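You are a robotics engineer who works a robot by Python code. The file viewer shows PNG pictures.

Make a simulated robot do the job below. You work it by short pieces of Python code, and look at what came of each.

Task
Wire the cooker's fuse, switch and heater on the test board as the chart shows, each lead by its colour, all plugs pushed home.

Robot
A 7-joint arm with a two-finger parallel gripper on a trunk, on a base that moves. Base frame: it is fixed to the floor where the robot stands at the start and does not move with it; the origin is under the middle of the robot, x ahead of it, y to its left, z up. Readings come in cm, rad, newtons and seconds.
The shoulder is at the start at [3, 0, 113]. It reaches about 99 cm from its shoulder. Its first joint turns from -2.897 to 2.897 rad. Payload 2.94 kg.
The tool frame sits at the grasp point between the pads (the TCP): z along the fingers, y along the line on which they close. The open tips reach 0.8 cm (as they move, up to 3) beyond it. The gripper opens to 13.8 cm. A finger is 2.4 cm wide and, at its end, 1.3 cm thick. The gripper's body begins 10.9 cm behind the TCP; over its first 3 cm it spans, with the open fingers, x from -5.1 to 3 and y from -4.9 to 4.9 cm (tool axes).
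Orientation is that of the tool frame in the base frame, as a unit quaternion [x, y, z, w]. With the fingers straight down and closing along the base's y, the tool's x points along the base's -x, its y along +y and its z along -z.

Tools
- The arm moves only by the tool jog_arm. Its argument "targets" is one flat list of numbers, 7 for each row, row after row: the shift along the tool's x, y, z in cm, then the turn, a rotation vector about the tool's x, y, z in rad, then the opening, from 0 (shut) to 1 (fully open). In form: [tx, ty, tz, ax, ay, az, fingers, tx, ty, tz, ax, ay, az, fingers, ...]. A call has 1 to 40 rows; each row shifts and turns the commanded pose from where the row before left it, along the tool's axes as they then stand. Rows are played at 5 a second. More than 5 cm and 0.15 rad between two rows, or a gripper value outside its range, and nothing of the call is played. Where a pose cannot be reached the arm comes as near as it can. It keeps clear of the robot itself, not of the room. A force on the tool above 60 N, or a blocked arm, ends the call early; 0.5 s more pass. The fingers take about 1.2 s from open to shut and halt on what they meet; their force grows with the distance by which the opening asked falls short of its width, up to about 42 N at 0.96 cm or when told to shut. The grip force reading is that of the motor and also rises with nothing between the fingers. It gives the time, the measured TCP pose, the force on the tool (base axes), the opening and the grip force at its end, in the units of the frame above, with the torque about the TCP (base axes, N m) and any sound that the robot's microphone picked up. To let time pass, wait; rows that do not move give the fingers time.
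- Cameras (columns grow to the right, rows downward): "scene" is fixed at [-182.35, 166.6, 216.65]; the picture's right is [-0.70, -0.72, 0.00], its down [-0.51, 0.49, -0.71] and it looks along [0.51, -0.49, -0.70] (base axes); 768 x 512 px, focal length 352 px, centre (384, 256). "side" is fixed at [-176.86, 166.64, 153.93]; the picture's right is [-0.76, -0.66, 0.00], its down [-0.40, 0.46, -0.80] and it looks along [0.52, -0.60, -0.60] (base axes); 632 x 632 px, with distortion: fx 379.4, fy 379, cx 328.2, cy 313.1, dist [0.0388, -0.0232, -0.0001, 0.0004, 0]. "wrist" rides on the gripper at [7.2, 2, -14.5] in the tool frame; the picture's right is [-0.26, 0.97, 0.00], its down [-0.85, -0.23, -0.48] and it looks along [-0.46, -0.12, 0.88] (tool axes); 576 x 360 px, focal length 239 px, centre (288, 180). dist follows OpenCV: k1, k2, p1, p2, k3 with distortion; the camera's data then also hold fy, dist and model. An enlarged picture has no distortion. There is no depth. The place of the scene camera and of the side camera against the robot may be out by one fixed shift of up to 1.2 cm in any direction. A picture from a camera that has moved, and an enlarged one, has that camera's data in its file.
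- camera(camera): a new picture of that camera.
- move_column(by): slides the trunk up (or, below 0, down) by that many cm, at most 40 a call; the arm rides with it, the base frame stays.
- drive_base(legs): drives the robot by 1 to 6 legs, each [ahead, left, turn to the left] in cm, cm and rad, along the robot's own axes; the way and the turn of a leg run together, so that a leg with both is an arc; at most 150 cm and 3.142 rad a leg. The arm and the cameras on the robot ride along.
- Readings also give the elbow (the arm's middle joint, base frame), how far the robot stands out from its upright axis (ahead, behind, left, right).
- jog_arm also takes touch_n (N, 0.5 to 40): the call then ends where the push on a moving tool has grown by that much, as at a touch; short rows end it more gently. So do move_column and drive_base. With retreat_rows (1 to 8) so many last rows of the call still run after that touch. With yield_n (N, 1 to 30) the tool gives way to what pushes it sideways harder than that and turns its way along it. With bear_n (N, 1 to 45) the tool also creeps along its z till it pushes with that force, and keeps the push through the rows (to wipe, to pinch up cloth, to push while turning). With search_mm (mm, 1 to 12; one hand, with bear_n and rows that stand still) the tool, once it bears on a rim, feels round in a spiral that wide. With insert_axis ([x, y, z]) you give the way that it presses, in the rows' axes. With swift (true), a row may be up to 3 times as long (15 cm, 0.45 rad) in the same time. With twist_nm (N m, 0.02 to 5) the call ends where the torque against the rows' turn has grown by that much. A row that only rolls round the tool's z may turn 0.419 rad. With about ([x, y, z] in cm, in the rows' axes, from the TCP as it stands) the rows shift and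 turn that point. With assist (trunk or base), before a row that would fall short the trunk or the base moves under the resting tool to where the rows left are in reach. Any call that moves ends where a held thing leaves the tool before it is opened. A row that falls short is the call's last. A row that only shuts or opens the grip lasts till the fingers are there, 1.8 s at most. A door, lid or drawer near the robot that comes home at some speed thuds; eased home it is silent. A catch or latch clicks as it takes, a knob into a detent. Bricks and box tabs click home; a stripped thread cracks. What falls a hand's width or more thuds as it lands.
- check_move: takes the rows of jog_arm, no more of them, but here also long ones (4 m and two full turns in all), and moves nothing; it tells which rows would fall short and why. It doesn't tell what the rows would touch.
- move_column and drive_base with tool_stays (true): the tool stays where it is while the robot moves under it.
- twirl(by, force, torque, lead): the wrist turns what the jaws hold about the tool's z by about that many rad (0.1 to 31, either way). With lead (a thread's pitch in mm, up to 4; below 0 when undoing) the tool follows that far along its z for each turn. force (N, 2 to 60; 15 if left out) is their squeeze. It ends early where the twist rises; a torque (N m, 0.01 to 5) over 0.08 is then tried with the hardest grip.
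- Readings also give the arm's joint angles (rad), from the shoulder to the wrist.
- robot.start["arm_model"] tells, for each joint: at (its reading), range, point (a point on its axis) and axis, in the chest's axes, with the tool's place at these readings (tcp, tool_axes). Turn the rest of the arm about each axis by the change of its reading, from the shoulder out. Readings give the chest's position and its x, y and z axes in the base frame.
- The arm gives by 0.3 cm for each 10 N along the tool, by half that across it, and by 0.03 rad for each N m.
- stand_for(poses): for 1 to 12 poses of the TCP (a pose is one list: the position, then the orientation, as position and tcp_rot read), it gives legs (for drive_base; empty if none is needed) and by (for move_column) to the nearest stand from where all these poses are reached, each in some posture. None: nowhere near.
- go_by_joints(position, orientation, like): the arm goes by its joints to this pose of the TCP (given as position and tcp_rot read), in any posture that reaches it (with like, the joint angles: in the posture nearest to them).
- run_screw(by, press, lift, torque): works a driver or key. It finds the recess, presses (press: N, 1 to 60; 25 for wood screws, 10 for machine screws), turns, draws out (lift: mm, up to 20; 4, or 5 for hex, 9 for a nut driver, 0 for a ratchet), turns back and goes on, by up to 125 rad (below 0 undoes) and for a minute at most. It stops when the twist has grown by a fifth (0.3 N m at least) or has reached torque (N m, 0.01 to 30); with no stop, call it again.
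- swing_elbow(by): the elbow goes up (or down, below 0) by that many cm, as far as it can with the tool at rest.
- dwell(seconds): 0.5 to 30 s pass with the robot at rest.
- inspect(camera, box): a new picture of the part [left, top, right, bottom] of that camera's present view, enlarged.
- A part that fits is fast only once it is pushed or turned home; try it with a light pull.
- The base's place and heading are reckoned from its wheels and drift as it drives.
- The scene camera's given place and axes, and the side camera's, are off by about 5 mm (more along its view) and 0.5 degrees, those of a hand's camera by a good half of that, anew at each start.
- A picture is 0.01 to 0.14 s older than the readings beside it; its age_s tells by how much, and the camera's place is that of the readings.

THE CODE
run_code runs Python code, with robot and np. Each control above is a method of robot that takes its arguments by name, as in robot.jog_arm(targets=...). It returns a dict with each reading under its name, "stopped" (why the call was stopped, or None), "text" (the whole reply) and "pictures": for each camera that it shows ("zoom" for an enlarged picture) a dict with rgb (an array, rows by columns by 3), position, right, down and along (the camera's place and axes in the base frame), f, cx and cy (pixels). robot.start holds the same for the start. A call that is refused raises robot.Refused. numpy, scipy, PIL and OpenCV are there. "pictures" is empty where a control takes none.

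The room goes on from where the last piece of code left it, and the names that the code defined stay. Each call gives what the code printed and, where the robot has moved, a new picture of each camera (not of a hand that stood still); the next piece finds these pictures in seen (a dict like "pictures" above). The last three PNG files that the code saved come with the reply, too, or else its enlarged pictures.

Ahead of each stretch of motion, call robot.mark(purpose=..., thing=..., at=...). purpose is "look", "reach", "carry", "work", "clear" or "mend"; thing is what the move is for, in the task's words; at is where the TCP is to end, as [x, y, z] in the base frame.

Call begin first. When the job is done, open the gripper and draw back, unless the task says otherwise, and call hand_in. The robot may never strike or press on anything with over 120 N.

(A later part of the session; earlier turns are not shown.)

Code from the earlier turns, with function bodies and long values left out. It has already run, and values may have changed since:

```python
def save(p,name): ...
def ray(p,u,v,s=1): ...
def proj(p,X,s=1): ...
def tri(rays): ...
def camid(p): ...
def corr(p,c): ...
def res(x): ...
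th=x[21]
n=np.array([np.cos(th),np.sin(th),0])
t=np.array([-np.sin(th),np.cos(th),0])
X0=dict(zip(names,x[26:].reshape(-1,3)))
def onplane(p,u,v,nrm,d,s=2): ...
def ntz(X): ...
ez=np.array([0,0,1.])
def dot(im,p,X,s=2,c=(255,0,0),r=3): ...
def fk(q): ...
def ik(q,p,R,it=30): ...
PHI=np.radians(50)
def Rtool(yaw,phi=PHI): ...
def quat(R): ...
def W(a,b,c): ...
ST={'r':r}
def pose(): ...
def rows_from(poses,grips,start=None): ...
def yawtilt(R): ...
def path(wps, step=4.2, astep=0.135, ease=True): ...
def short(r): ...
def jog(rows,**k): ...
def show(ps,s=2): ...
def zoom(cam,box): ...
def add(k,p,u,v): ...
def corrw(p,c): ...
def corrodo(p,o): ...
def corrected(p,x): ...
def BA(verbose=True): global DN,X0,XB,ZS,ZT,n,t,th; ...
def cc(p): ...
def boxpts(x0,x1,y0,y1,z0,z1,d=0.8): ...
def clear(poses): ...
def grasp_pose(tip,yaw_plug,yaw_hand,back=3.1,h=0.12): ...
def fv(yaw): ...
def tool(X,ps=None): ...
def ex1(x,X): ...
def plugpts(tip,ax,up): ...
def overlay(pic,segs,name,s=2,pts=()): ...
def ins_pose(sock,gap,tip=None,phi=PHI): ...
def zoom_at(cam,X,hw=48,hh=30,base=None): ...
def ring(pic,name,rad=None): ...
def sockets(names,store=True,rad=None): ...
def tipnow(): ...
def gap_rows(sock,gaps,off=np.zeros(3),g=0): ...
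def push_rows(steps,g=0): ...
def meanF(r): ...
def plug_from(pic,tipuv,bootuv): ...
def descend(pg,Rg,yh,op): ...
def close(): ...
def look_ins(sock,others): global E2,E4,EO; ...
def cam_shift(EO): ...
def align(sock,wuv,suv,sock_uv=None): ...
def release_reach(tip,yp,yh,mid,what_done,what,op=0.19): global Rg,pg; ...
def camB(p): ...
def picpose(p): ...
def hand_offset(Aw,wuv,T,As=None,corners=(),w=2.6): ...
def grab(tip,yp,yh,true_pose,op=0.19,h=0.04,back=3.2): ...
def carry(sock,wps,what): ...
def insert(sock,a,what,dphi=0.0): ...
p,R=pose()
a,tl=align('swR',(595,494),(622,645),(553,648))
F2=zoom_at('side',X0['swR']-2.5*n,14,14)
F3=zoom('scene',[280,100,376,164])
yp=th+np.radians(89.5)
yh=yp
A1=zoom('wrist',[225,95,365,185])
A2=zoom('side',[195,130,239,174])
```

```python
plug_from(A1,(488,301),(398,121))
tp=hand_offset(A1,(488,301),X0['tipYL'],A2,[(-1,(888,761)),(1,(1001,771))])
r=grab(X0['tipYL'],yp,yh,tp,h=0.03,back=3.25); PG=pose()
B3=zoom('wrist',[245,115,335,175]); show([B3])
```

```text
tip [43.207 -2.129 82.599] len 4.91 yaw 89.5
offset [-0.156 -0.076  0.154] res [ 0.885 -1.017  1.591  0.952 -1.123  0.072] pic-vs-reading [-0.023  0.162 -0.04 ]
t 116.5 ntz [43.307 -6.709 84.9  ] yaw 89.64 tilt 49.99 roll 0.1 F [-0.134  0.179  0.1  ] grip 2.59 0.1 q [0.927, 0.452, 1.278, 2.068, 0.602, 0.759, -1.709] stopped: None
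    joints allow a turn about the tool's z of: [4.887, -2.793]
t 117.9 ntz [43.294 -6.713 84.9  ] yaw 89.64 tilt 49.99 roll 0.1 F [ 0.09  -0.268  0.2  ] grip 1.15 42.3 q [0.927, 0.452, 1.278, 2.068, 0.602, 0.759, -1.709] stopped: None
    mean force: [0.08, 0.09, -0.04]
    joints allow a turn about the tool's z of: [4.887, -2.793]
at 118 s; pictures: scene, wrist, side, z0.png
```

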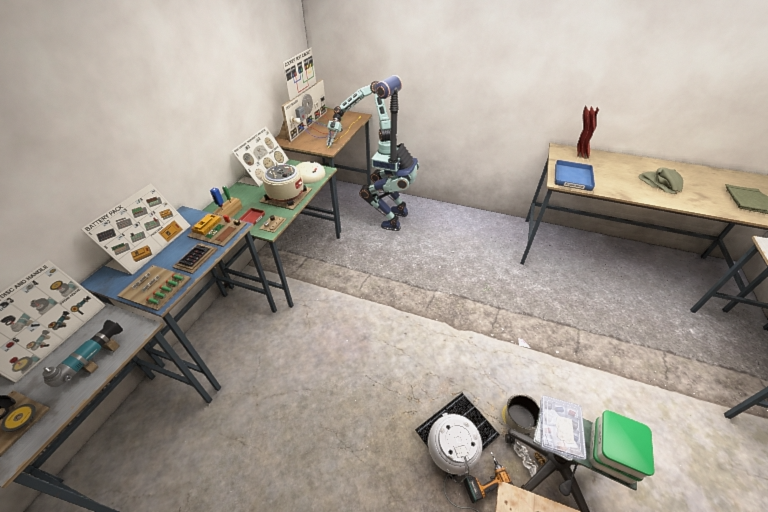

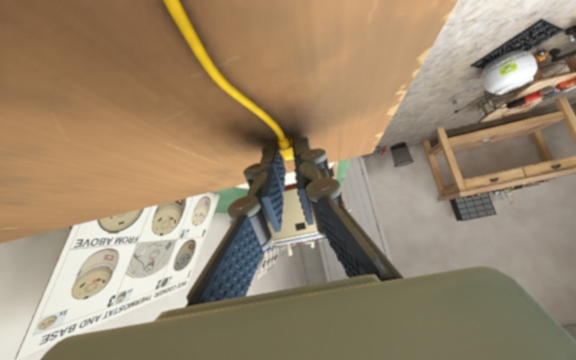

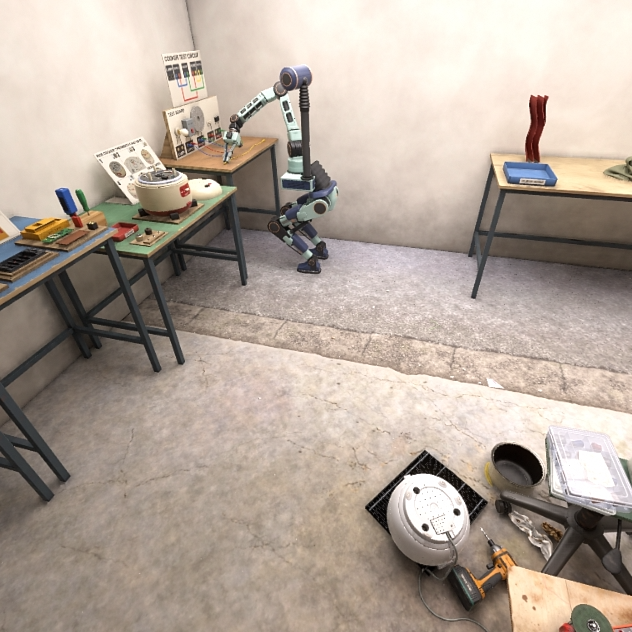

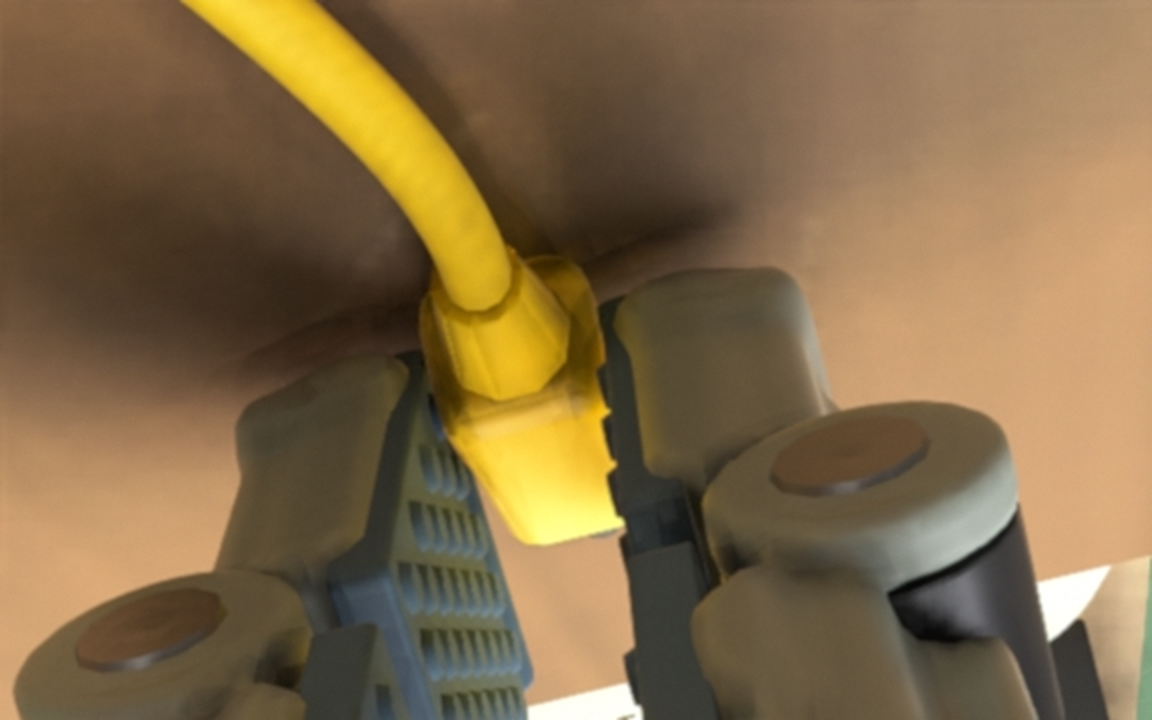

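```python
TIP=np.array([-1.25,-0.1,5.2])
p,R=pose()
r=carry('fuseR',[(p+3.5*ez-1.0*t+1.8*n,th+np.radians(84),PHI),(W(57,-24,94),th+np.radians(48),PHI),(W(64,-47,93.5),th+np.radians(12),PHI)],'yellow lead, left plug, to the fuse right socket')
look_ins('fuseR',['swL'])
```

```text
18 {'bulb': (14.61, 'fingers'), 'box': (11.63, 'fingers'), 'board': (3.76, 'fingers'), 'parts': (4.24, 'knuckles'), 'table': (4.23, 'fingers')}
every row is in reach
t 122.0 ntz [ 70.711 -54.125  90.26 ] yaw -0.19 tilt 49.92 roll 0.01 F [0.223 0.448 0.   ] grip 1.09 41.9 q [0.84, 0.436, 0.541, 1.602, 0.307, 0.361, -0.672] stopped: None
    joints allow a turn about the tool's z of: [4.189, -3.316]
[ 70.972 -53.966  90.398]
fuseR dt,dz,r [ 0.13 -0.02  1.  ] n 16 err 0.002
swL dt,dz,r [ 0.102 -0.012  1.   ] n 64 err 0.007
at 122 s; pictures: scene, wrist, side, z0.png, z1.png
```

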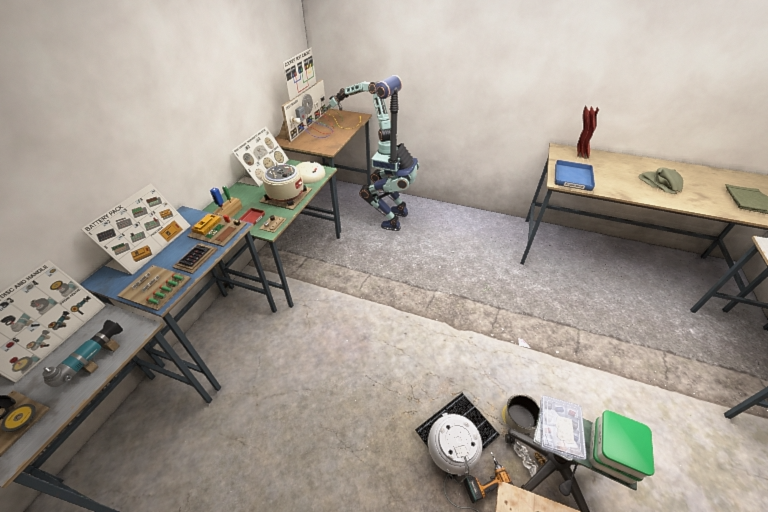

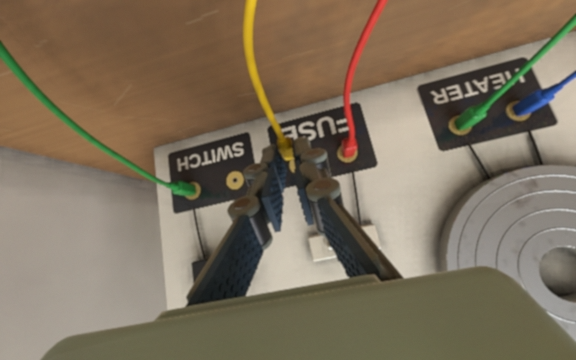

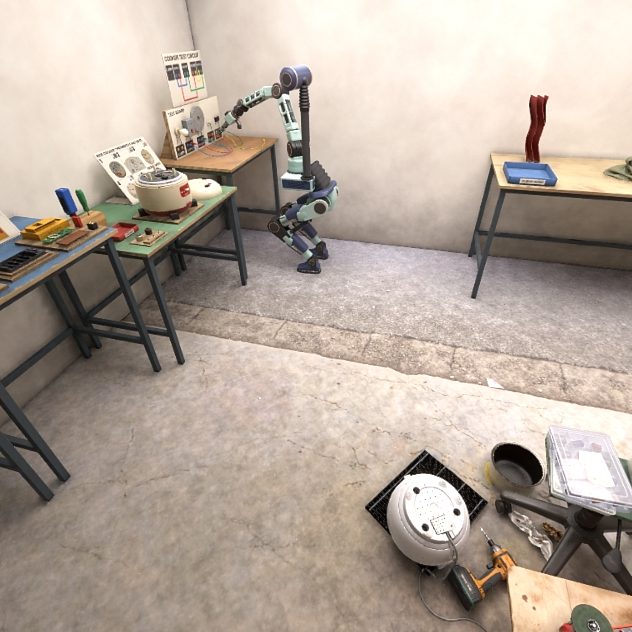

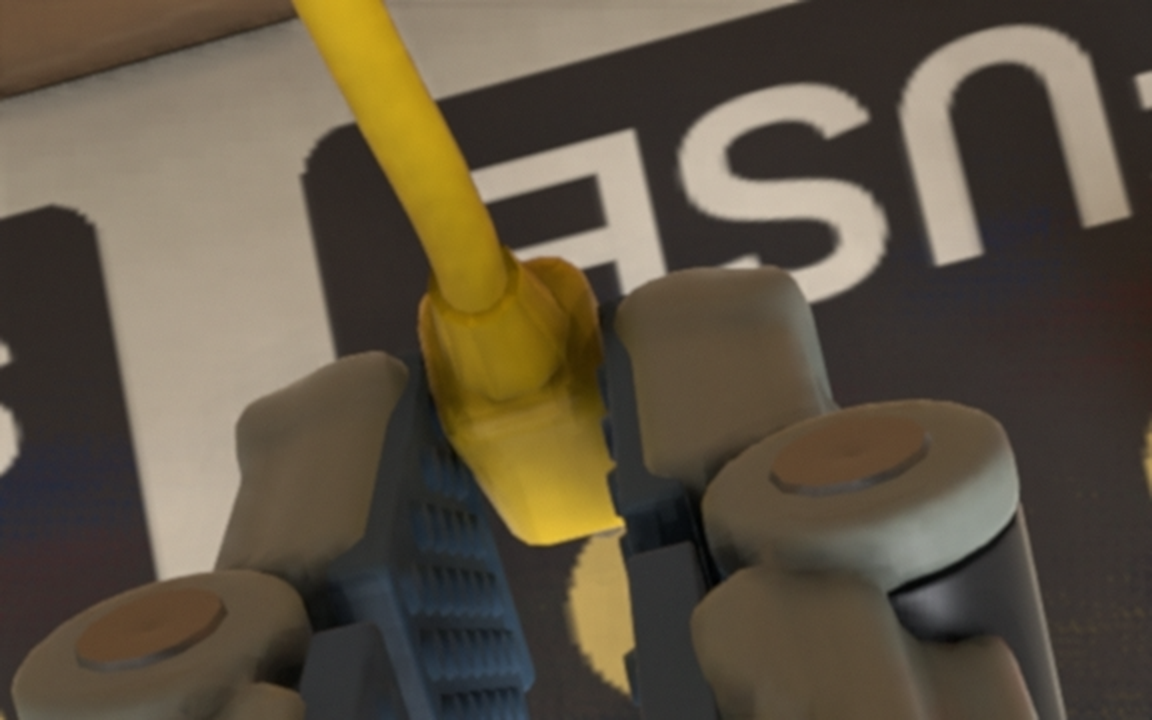

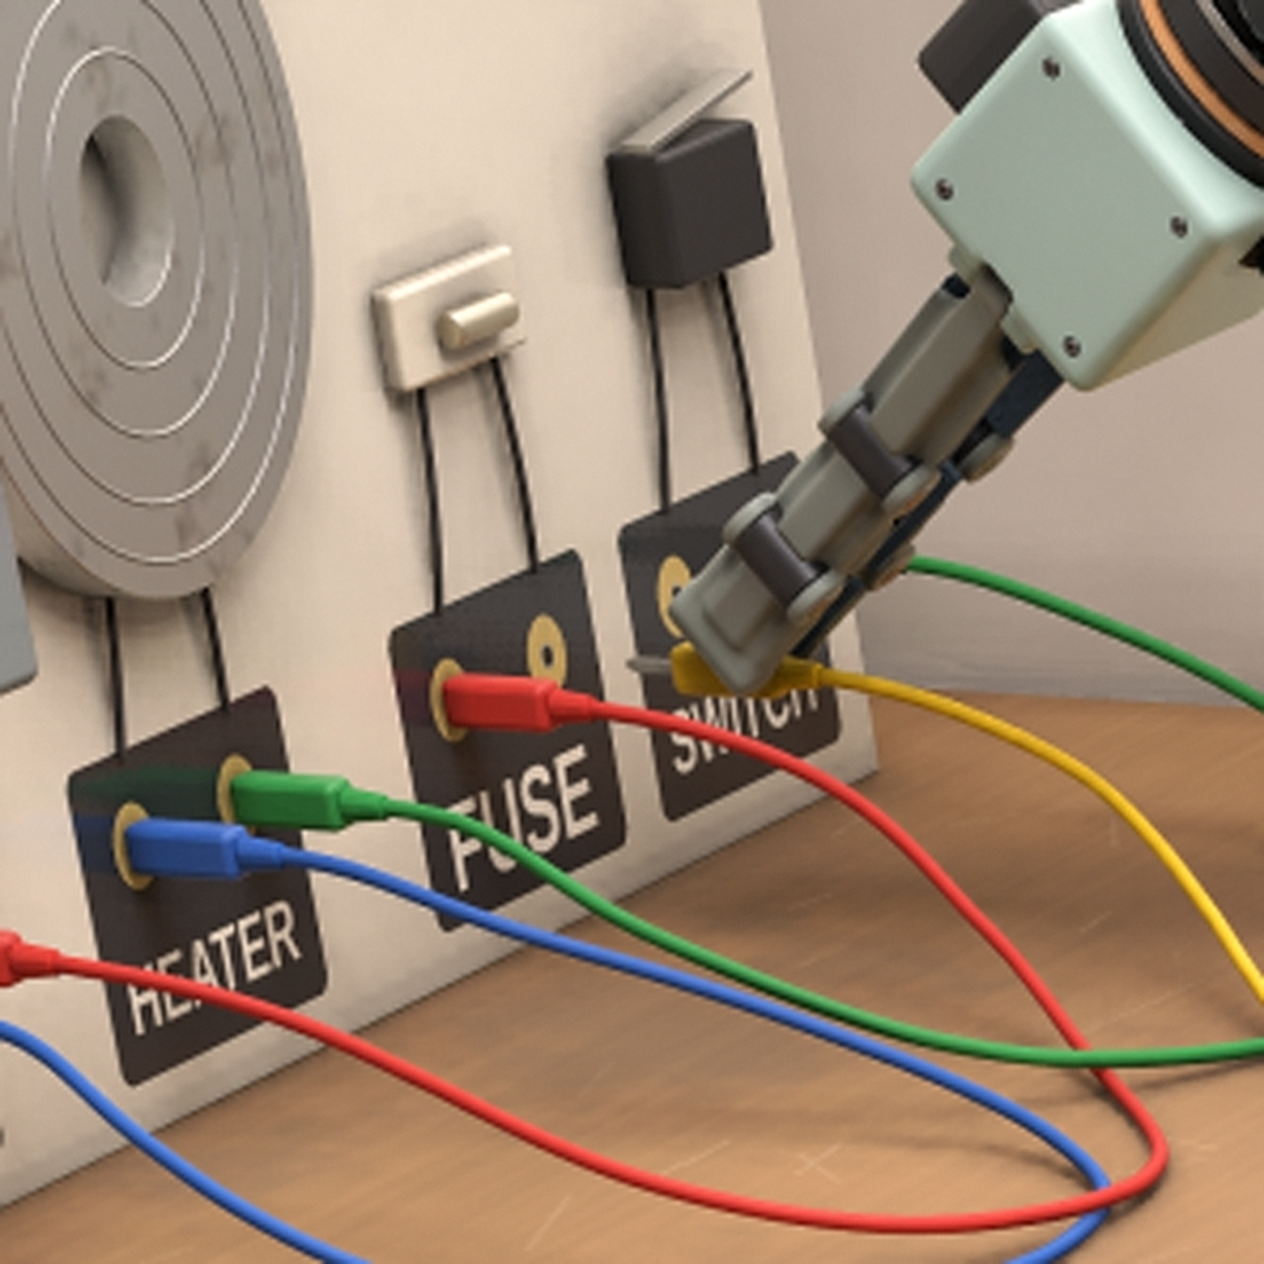

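```python
a,tl=align('fuseR',(603,521),(627,663),(547,654))
ok=insert('fuseR',a,'yellow plug into the fuse right socket')
F2=zoom_at('side',X0['fuseR']-2.5*n,14,14); F3=zoom('scene',[280,100,376,164]); F4=zoom('scene',[338,106,374,130]); show([F2,F3,F4])
```

```text
side bias [-0.031  1.974]
shift [ 0.035 -0.116  0.003] tip in tool [-1.389 -0.073  5.421] miss [0.01, 0.01] to go [1.971 0.264 0.177]
t 123.8 ntz [ 72.942 -53.996  90.5  ] yaw -0.24 tilt 49.96 roll 0.16 F [-3.49   1.067 -2.1  ] grip 1.09 42.2 q [0.757, 0.478, 0.48, 1.517, 0.264, 0.391, -0.613] stopped: None
    joints allow a turn about the tool's z of: [4.189, -3.316]
t 126.0 ntz [ 74.122 -53.846  90.49 ] yaw 0.12 tilt 49.56 roll 0.48 F [-17.044   3.01   -1.1  ] grip 1.11 41.5 q [0.712, 0.515, 0.445, 1.45, 0.237, 0.424, -0.581] stopped: None
    joints allow a turn about the tool's z of: [4.189, -3.316]
    heard: snap
depth 1.44
t 127.1 ntz [ 74.212 -53.846  90.31 ] yaw -0.14 tilt 50.15 roll 0.33 F [ 3.977  1.483 -2.5  ] grip 1.08 42.0 q [0.731, 0.504, 0.464, 1.475, 0.25, 0.394, -0.599] stopped: None
    mean force: [2.88, 2.97, -3.51]
    joints allow a turn about the tool's z of: [4.189, -3.316]
pull [ 3.902  1.376 -3.51 ] moved [ 0.089  0.    -0.18 ] depth 1.53
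at 127 s; pictures: scene, wrist, side, z0.png, z1.png, z2.png
```

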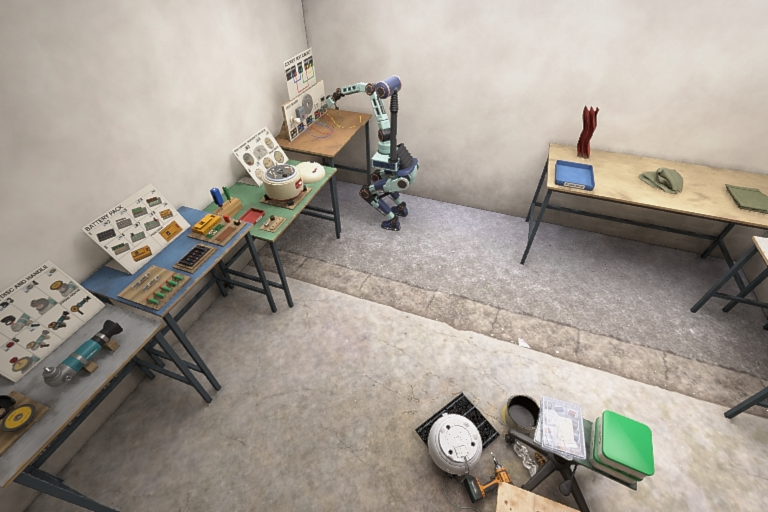

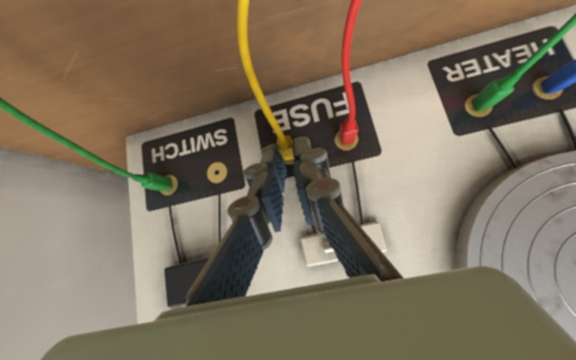

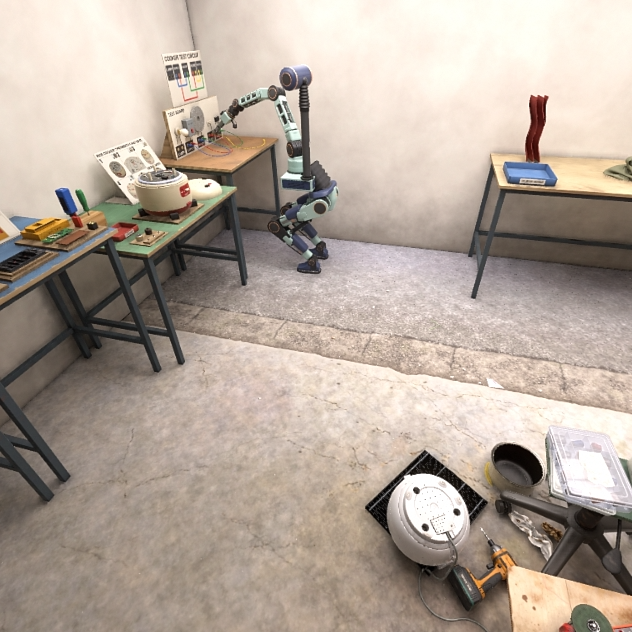

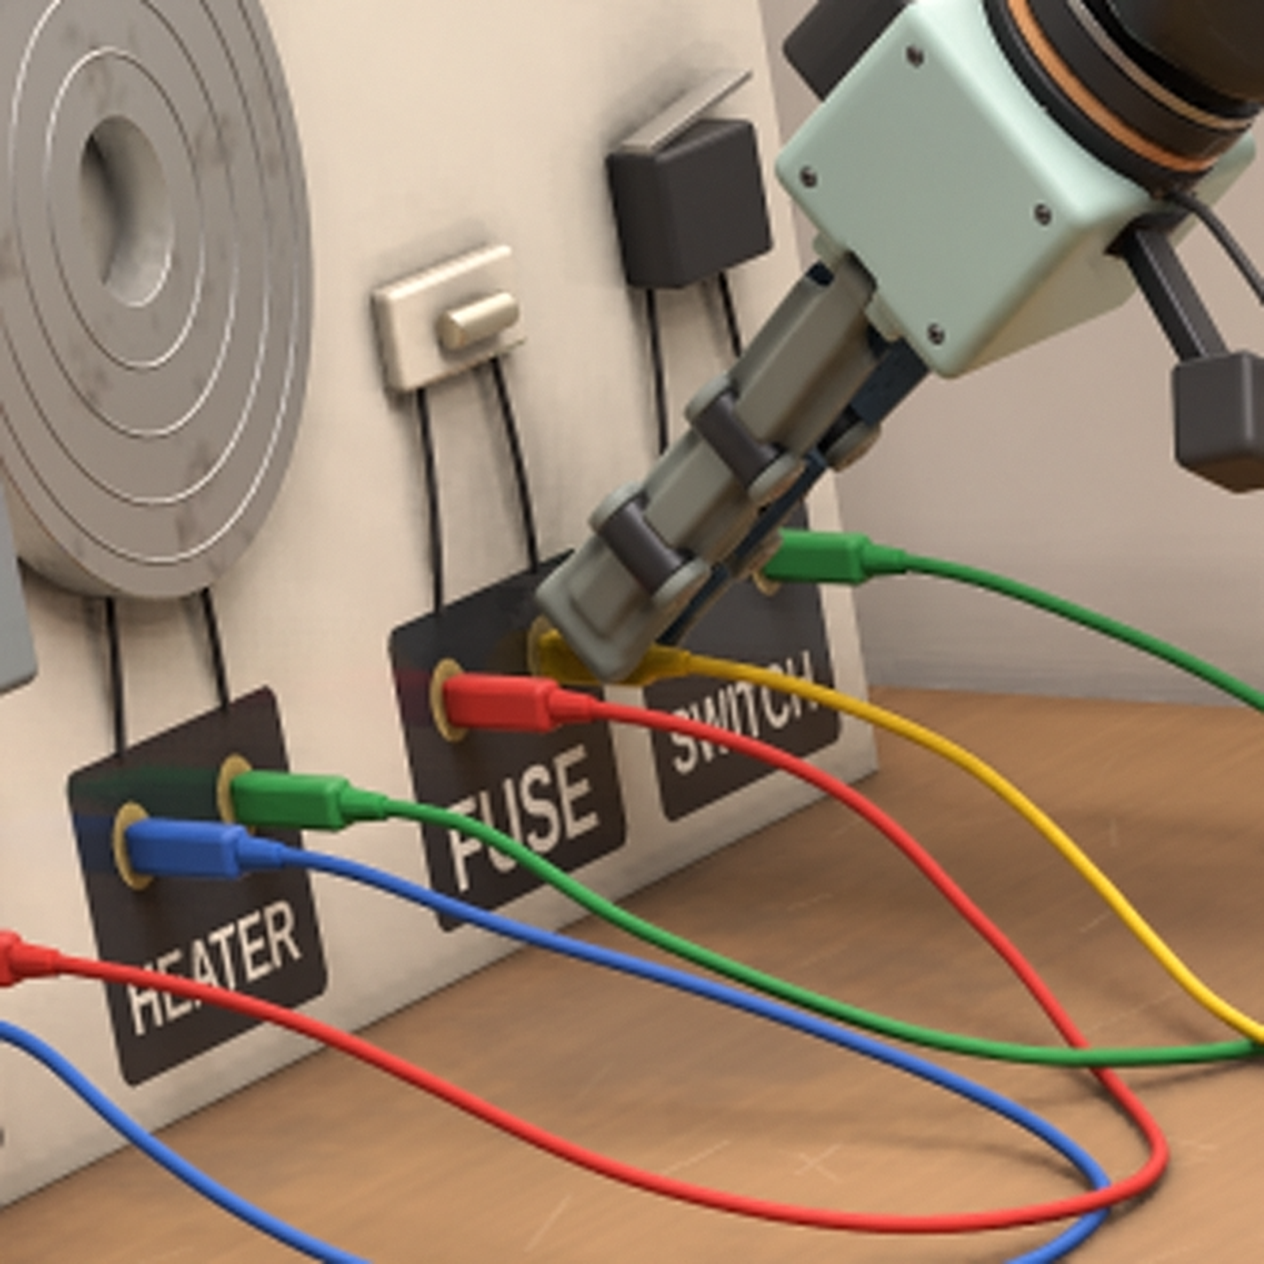

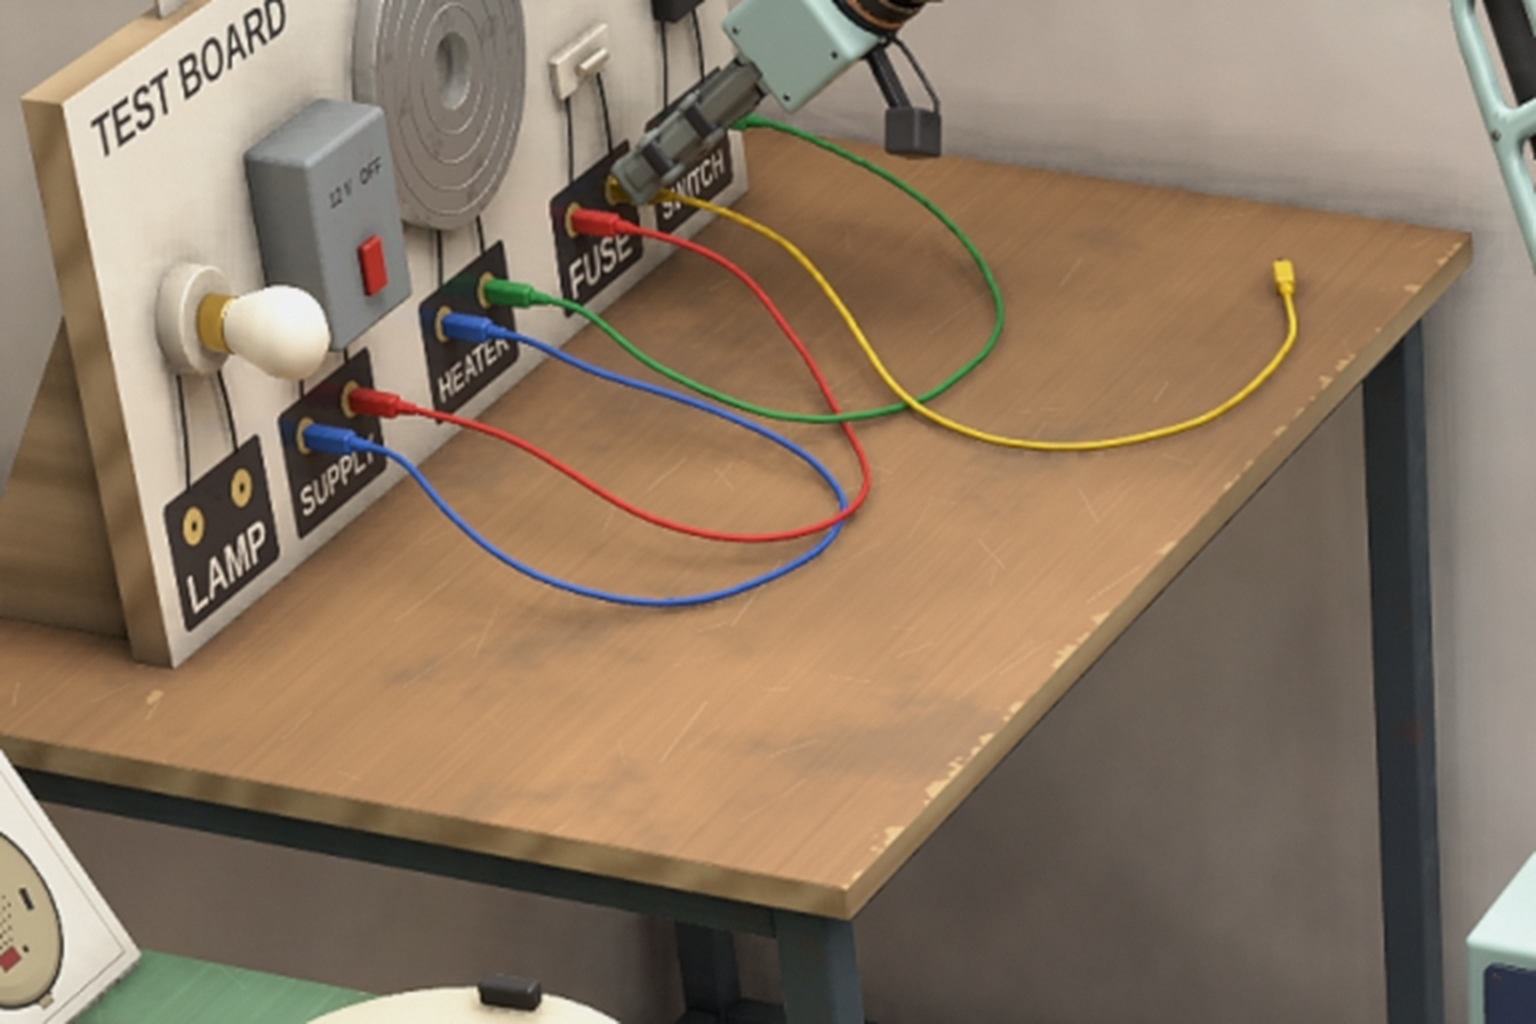

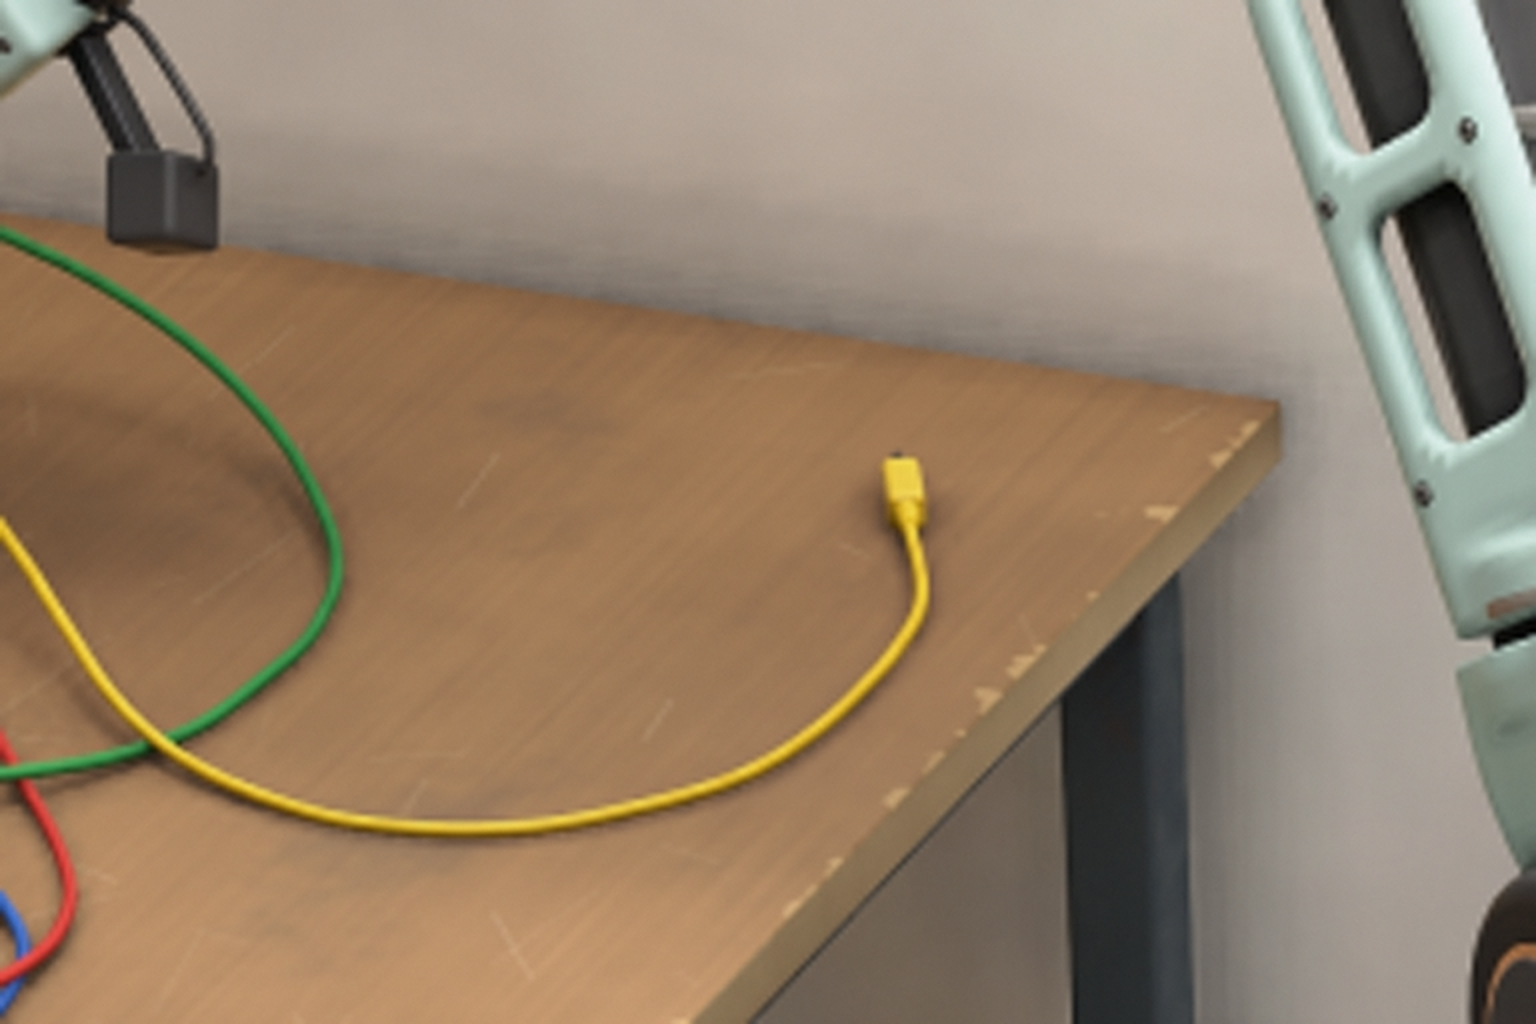

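```python
ty,yp=plug_from(F4,(897,456),(910,528))
ch=np.array(r['chest position']); CA=np.array(r['chest axes'])
def sim(ps,q=None):
    q=np.array(q if q is not None else ST['r']['joint angles']); out=[]
    for p_,R_ in ps:
        q,e=ik(q,CA@(p_-ch),CA@R_,20); out.append(np.r_[q,e])
    return np.array(out)
p,R=pose()
for a_ in(np.degrees(yp-th),-75):
    yh=th+np.radians(a_); pg,Rg=grasp_pose(ty,yp,yh,back=3.2,h=0.05); pre=pg-2.5*fv(yh)+3.5*ez
    ps=path([(p-2.6*n+2.4*ez,th,PHI),(W(56,-59,93),th+np.radians(a_*0.55),PHI),(pre,yh,PHI)])+[(pg,Rg)]
    print(a_); print(sim(ps).round(2)); print(robot.check_move(targets=rows_from(ps,[0.19]*len(ps)))['text'])
```

```text
tip [ 43.218 -69.796  82.599] len 5.11 yaw -63.1
-63.05729471712035
[[ 0.76  0.46  0.48  1.5   0.27  0.42 -0.61  0.  ]
 [ 0.85  0.36  0.53  1.62  0.33  0.4  -0.64  0.  ]
 [ 0.83  0.24  0.45  1.76  0.31  0.33 -0.51  0.  ]
 [ 0.7   0.16  0.31  1.85  0.18  0.28 -0.27  0.  ]
 [ 0.51  0.1   0.11  1.92 -0.11  0.26  0.12  0.  ]
 [ 0.36  0.04 -0.04  1.98 -0.47  0.28  0.57  0.  ]
 [ 0.3  -0.02 -0.09  2.06 -0.76  0.35  0.93  0.  ]
 [ 0.31 -0.07 -0.08  2.14 -0.95  0.42  1.19  0.  ]
 [ 0.33 -0.11 -0.06  2.21 -1.07  0.48  1.39  0.  ]
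 [ 0.36 -0.14 -0.05  2.29 -1.16  0.53  1.55  0.  ]
 [ 0.37 -0.15 -0.05  2.33 -1.2   0.55  1.62  0.  ]
 [ 0.42 -0.04 -0.06  2.33 -1.41  0.47  1.82  0.  ]]
every row is in reach
-75
[[ 0.76  0.46  0.48  1.5   0.27  0.42 -0.61  0.  ]
 [ 0.85  0.36  0.53  1.63  0.33  0.4  -0.64  0.  ]
 [ 0.8   0.25  0.44  1.75  0.29  0.33 -0.49  0.  ]
 [ 0.65  0.17  0.26  1.83  0.13  0.28 -0.21  0.  ]
 [ 0.42  0.12  0.04  1.89 -0.17  0.27  0.2   0.  ]
 [ 0.23  0.08 -0.14  1.93 -0.52  0.31  0.65  0.  ]
 [ 0.12  0.05 -0.21  1.97 -0.78  0.39  1.    0.  ]
 [ 0.09  0.01 -0.23  2.03 -0.94  0.49  1.24  0.  ]
 [ 0.08 -0.02 -0.23  2.08 -1.04  0.59  1.43  0.  ]
 [ 0.08 -0.04 -0.22  2.14 -1.1   0.68  1.59  0.  ]
 [ 0.08 -0.05 -0.22  2.19 -1.14  0.76  1.72  0.  ]
 [ 0.09 -0.05 -0.22  2.22 -1.15  0.8   1.79  0.  ]
 [ 0.12  0.05 -0.26  2.23 -1.26  0.69  1.9   0.  ]]
every row is in reach
at 127 s; pictures: scene, wrist, side
```

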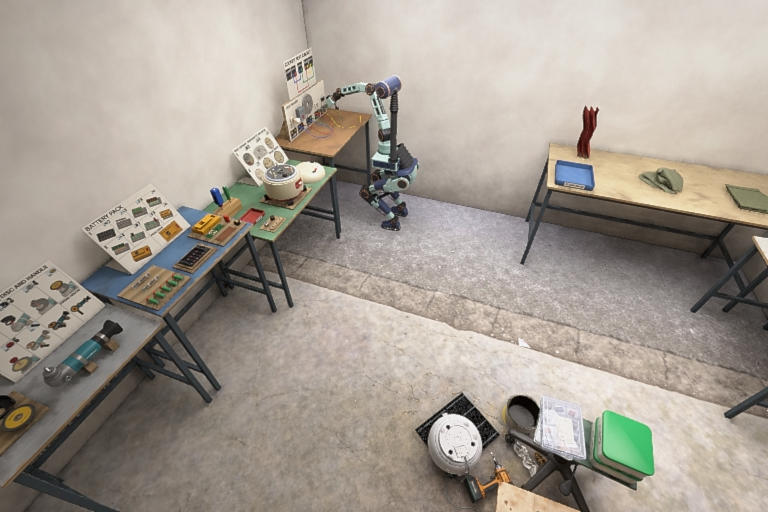

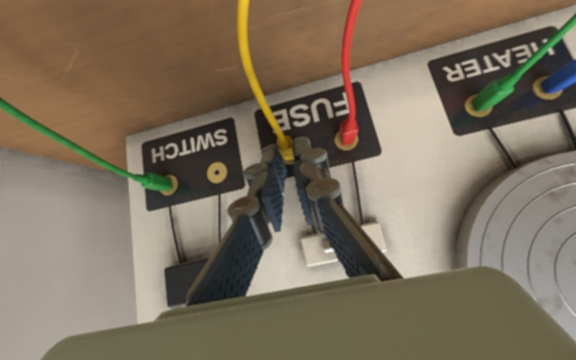

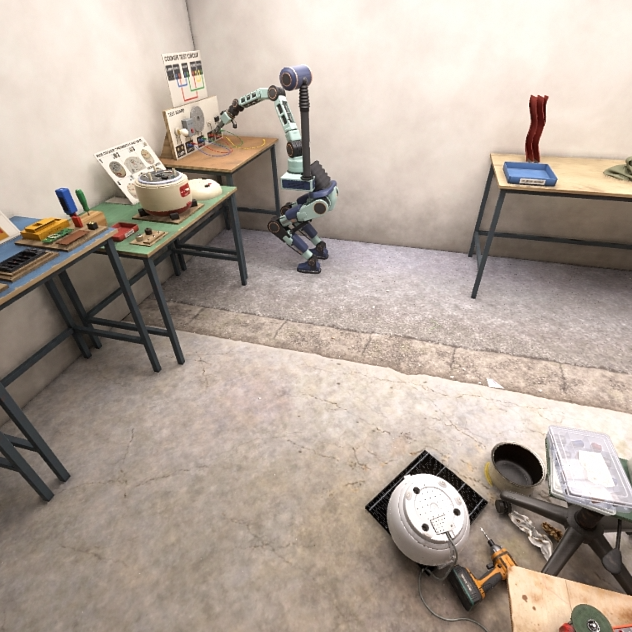

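```python
yh=th+np.radians(-68)
r=release_reach(ty,yp,yh,[(W(56,-59,93),th+np.radians(-37),PHI)],'yellow plug in the fuse right socket','yellow lead, right plug')
A1=zoom('wrist',[225,95,365,185]); A2=zoom('side',[232,120,276,164]); show([A1,A2])
```

```text
12 {'bulb': (37.99, 'body'), 'box': (25.31, 'knuckles'), 'board': (5.24, 'fingers'), 'parts': (3.64, 'fingers'), 'table': (3.54, 'fingers')}
every row is in reach
t 128.6 ntz [ 74.212 -53.869  90.32 ] yaw -0.18 tilt 50.13 roll 0.23 F [-0.134  0.179  0.   ] grip 2.55 0.1 q [0.728, 0.506, 0.463, 1.475, 0.25, 0.393, -0.597] stopped: None
    mean force: [-0.43, 0.25, -0.32]
    joints allow a turn about the tool's z of: [4.189, -3.316]
t 132.5 ntz [ 39.821 -63.516  88.65 ] yaw -67.72 tilt 50.12 roll 0.29 F [-0.133 -0.716  0.4  ] grip 2.61 0.2 q [-0.489, -0.182, -0.798, 2.295, -1.297, 0.768, 1.759] stopped: None
    joints allow a turn about the tool's z of: [1.222, -4.712]
[ 40.279 -63.26   88.433]
at 132 s; pictures: scene, wrist, side, z0.png, z1.png
```

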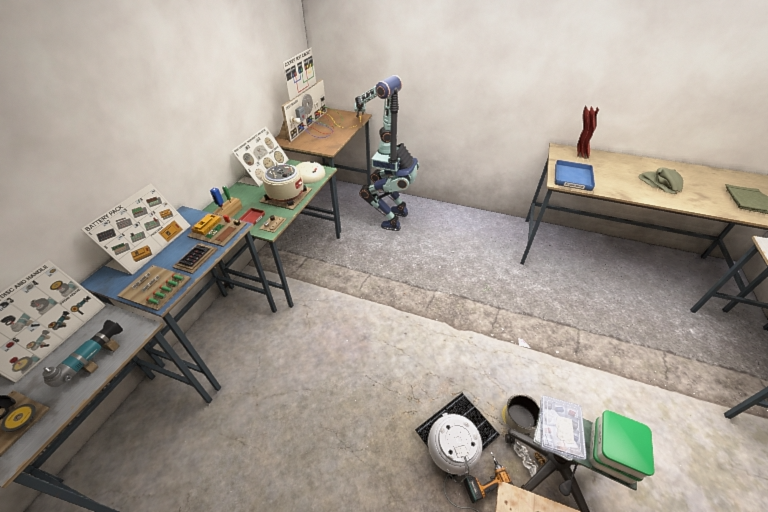

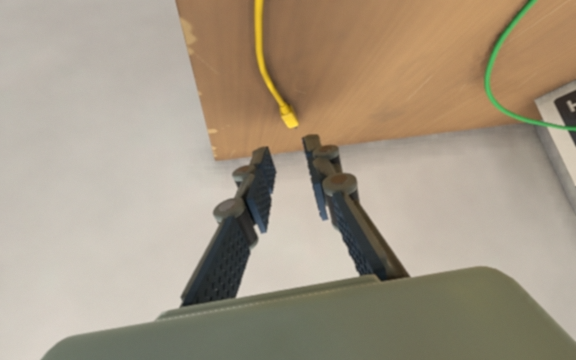

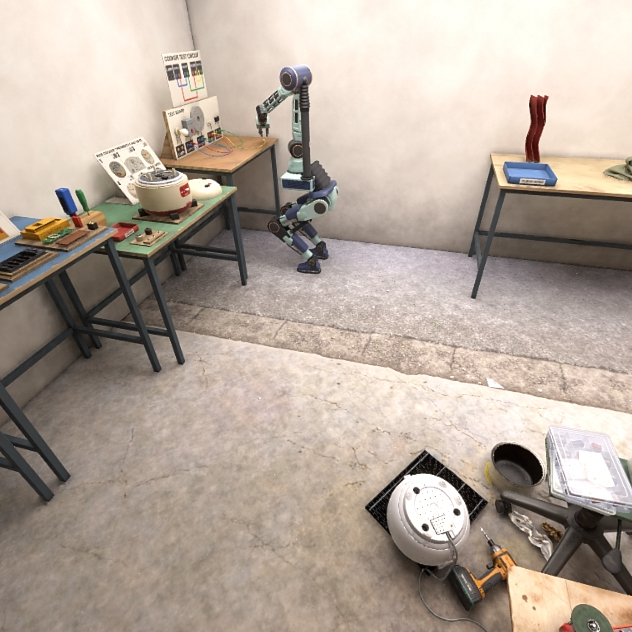

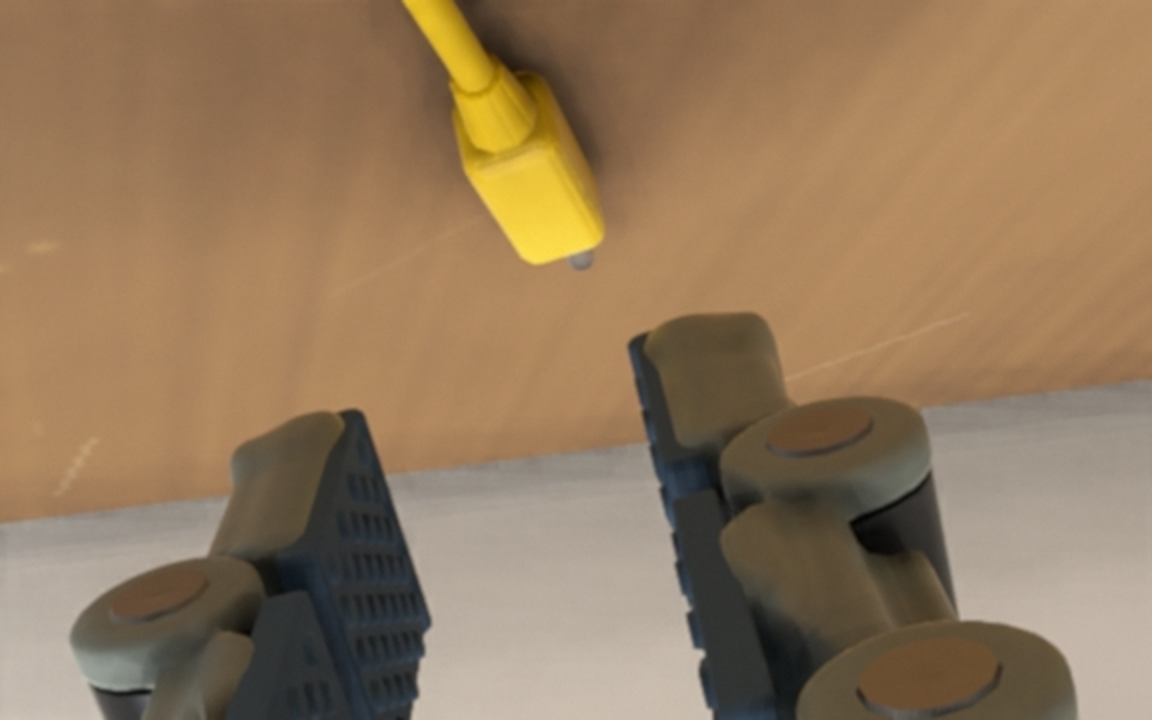

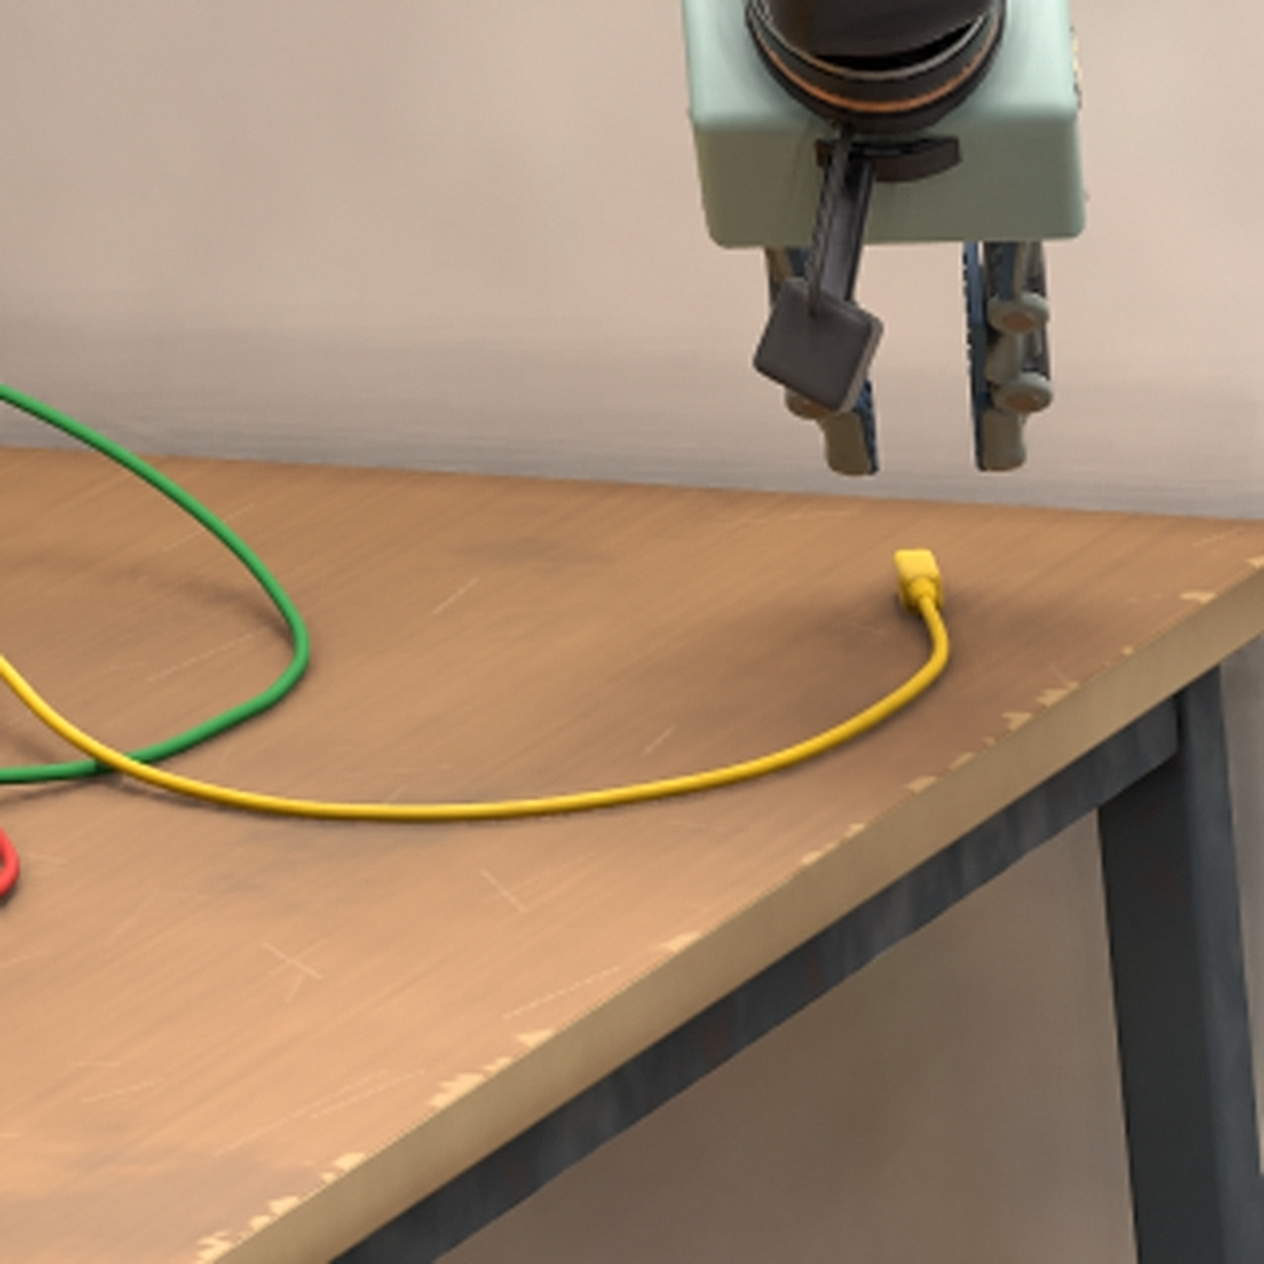

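```python
plug_from(A1,(582,259),(474,78))
ty2=ty-0.1*fv(yp)
tp=hand_offset(A1,(582,259),ty2,A2,[(1,(878,474)),(-1,(978,471))])
r=grab(ty2,yp,yh,tp,h=0.03,back=3.25); PG=pose()
B3=zoom('wrist',[245,115,335,175]); show([B3])
```

```text
tip [ 43.199 -69.302  82.599] len 4.94 yaw -63.2
offset [-0.179 -0.089  0.196] res [ 0.595 -0.93  -1.022  0.691 -0.506  0.827] pic-vs-reading [ 0.271  0.005 -0.139]
t 134.9 ntz [ 41.327 -65.36   84.81 ] yaw -68.3 tilt 49.86 roll -0.21 F [ 0.047 -1.252  0.   ] grip 2.61 0.1 q [-0.447, 0.005, -0.864, 2.292, -1.347, 0.583, 1.868] stopped: None
    joints allow a turn about the tool's z of: [1.047, -4.887]
t 136.0 ntz [ 41.238 -65.315  84.87 ] yaw -68.35 tilt 49.9 roll -0.3 F [-0.312 -0.627  0.   ] grip 1.11 42.0 q [-0.449, 0.002, -0.862, 2.293, -1.349, 0.586, 1.869] stopped: None
    mean force: [-0.14, 0.01, -0.14]
    joints allow a turn about the tool's z of: [1.047, -4.887]
at 136 s; pictures: scene, wrist, side, z0.png
```

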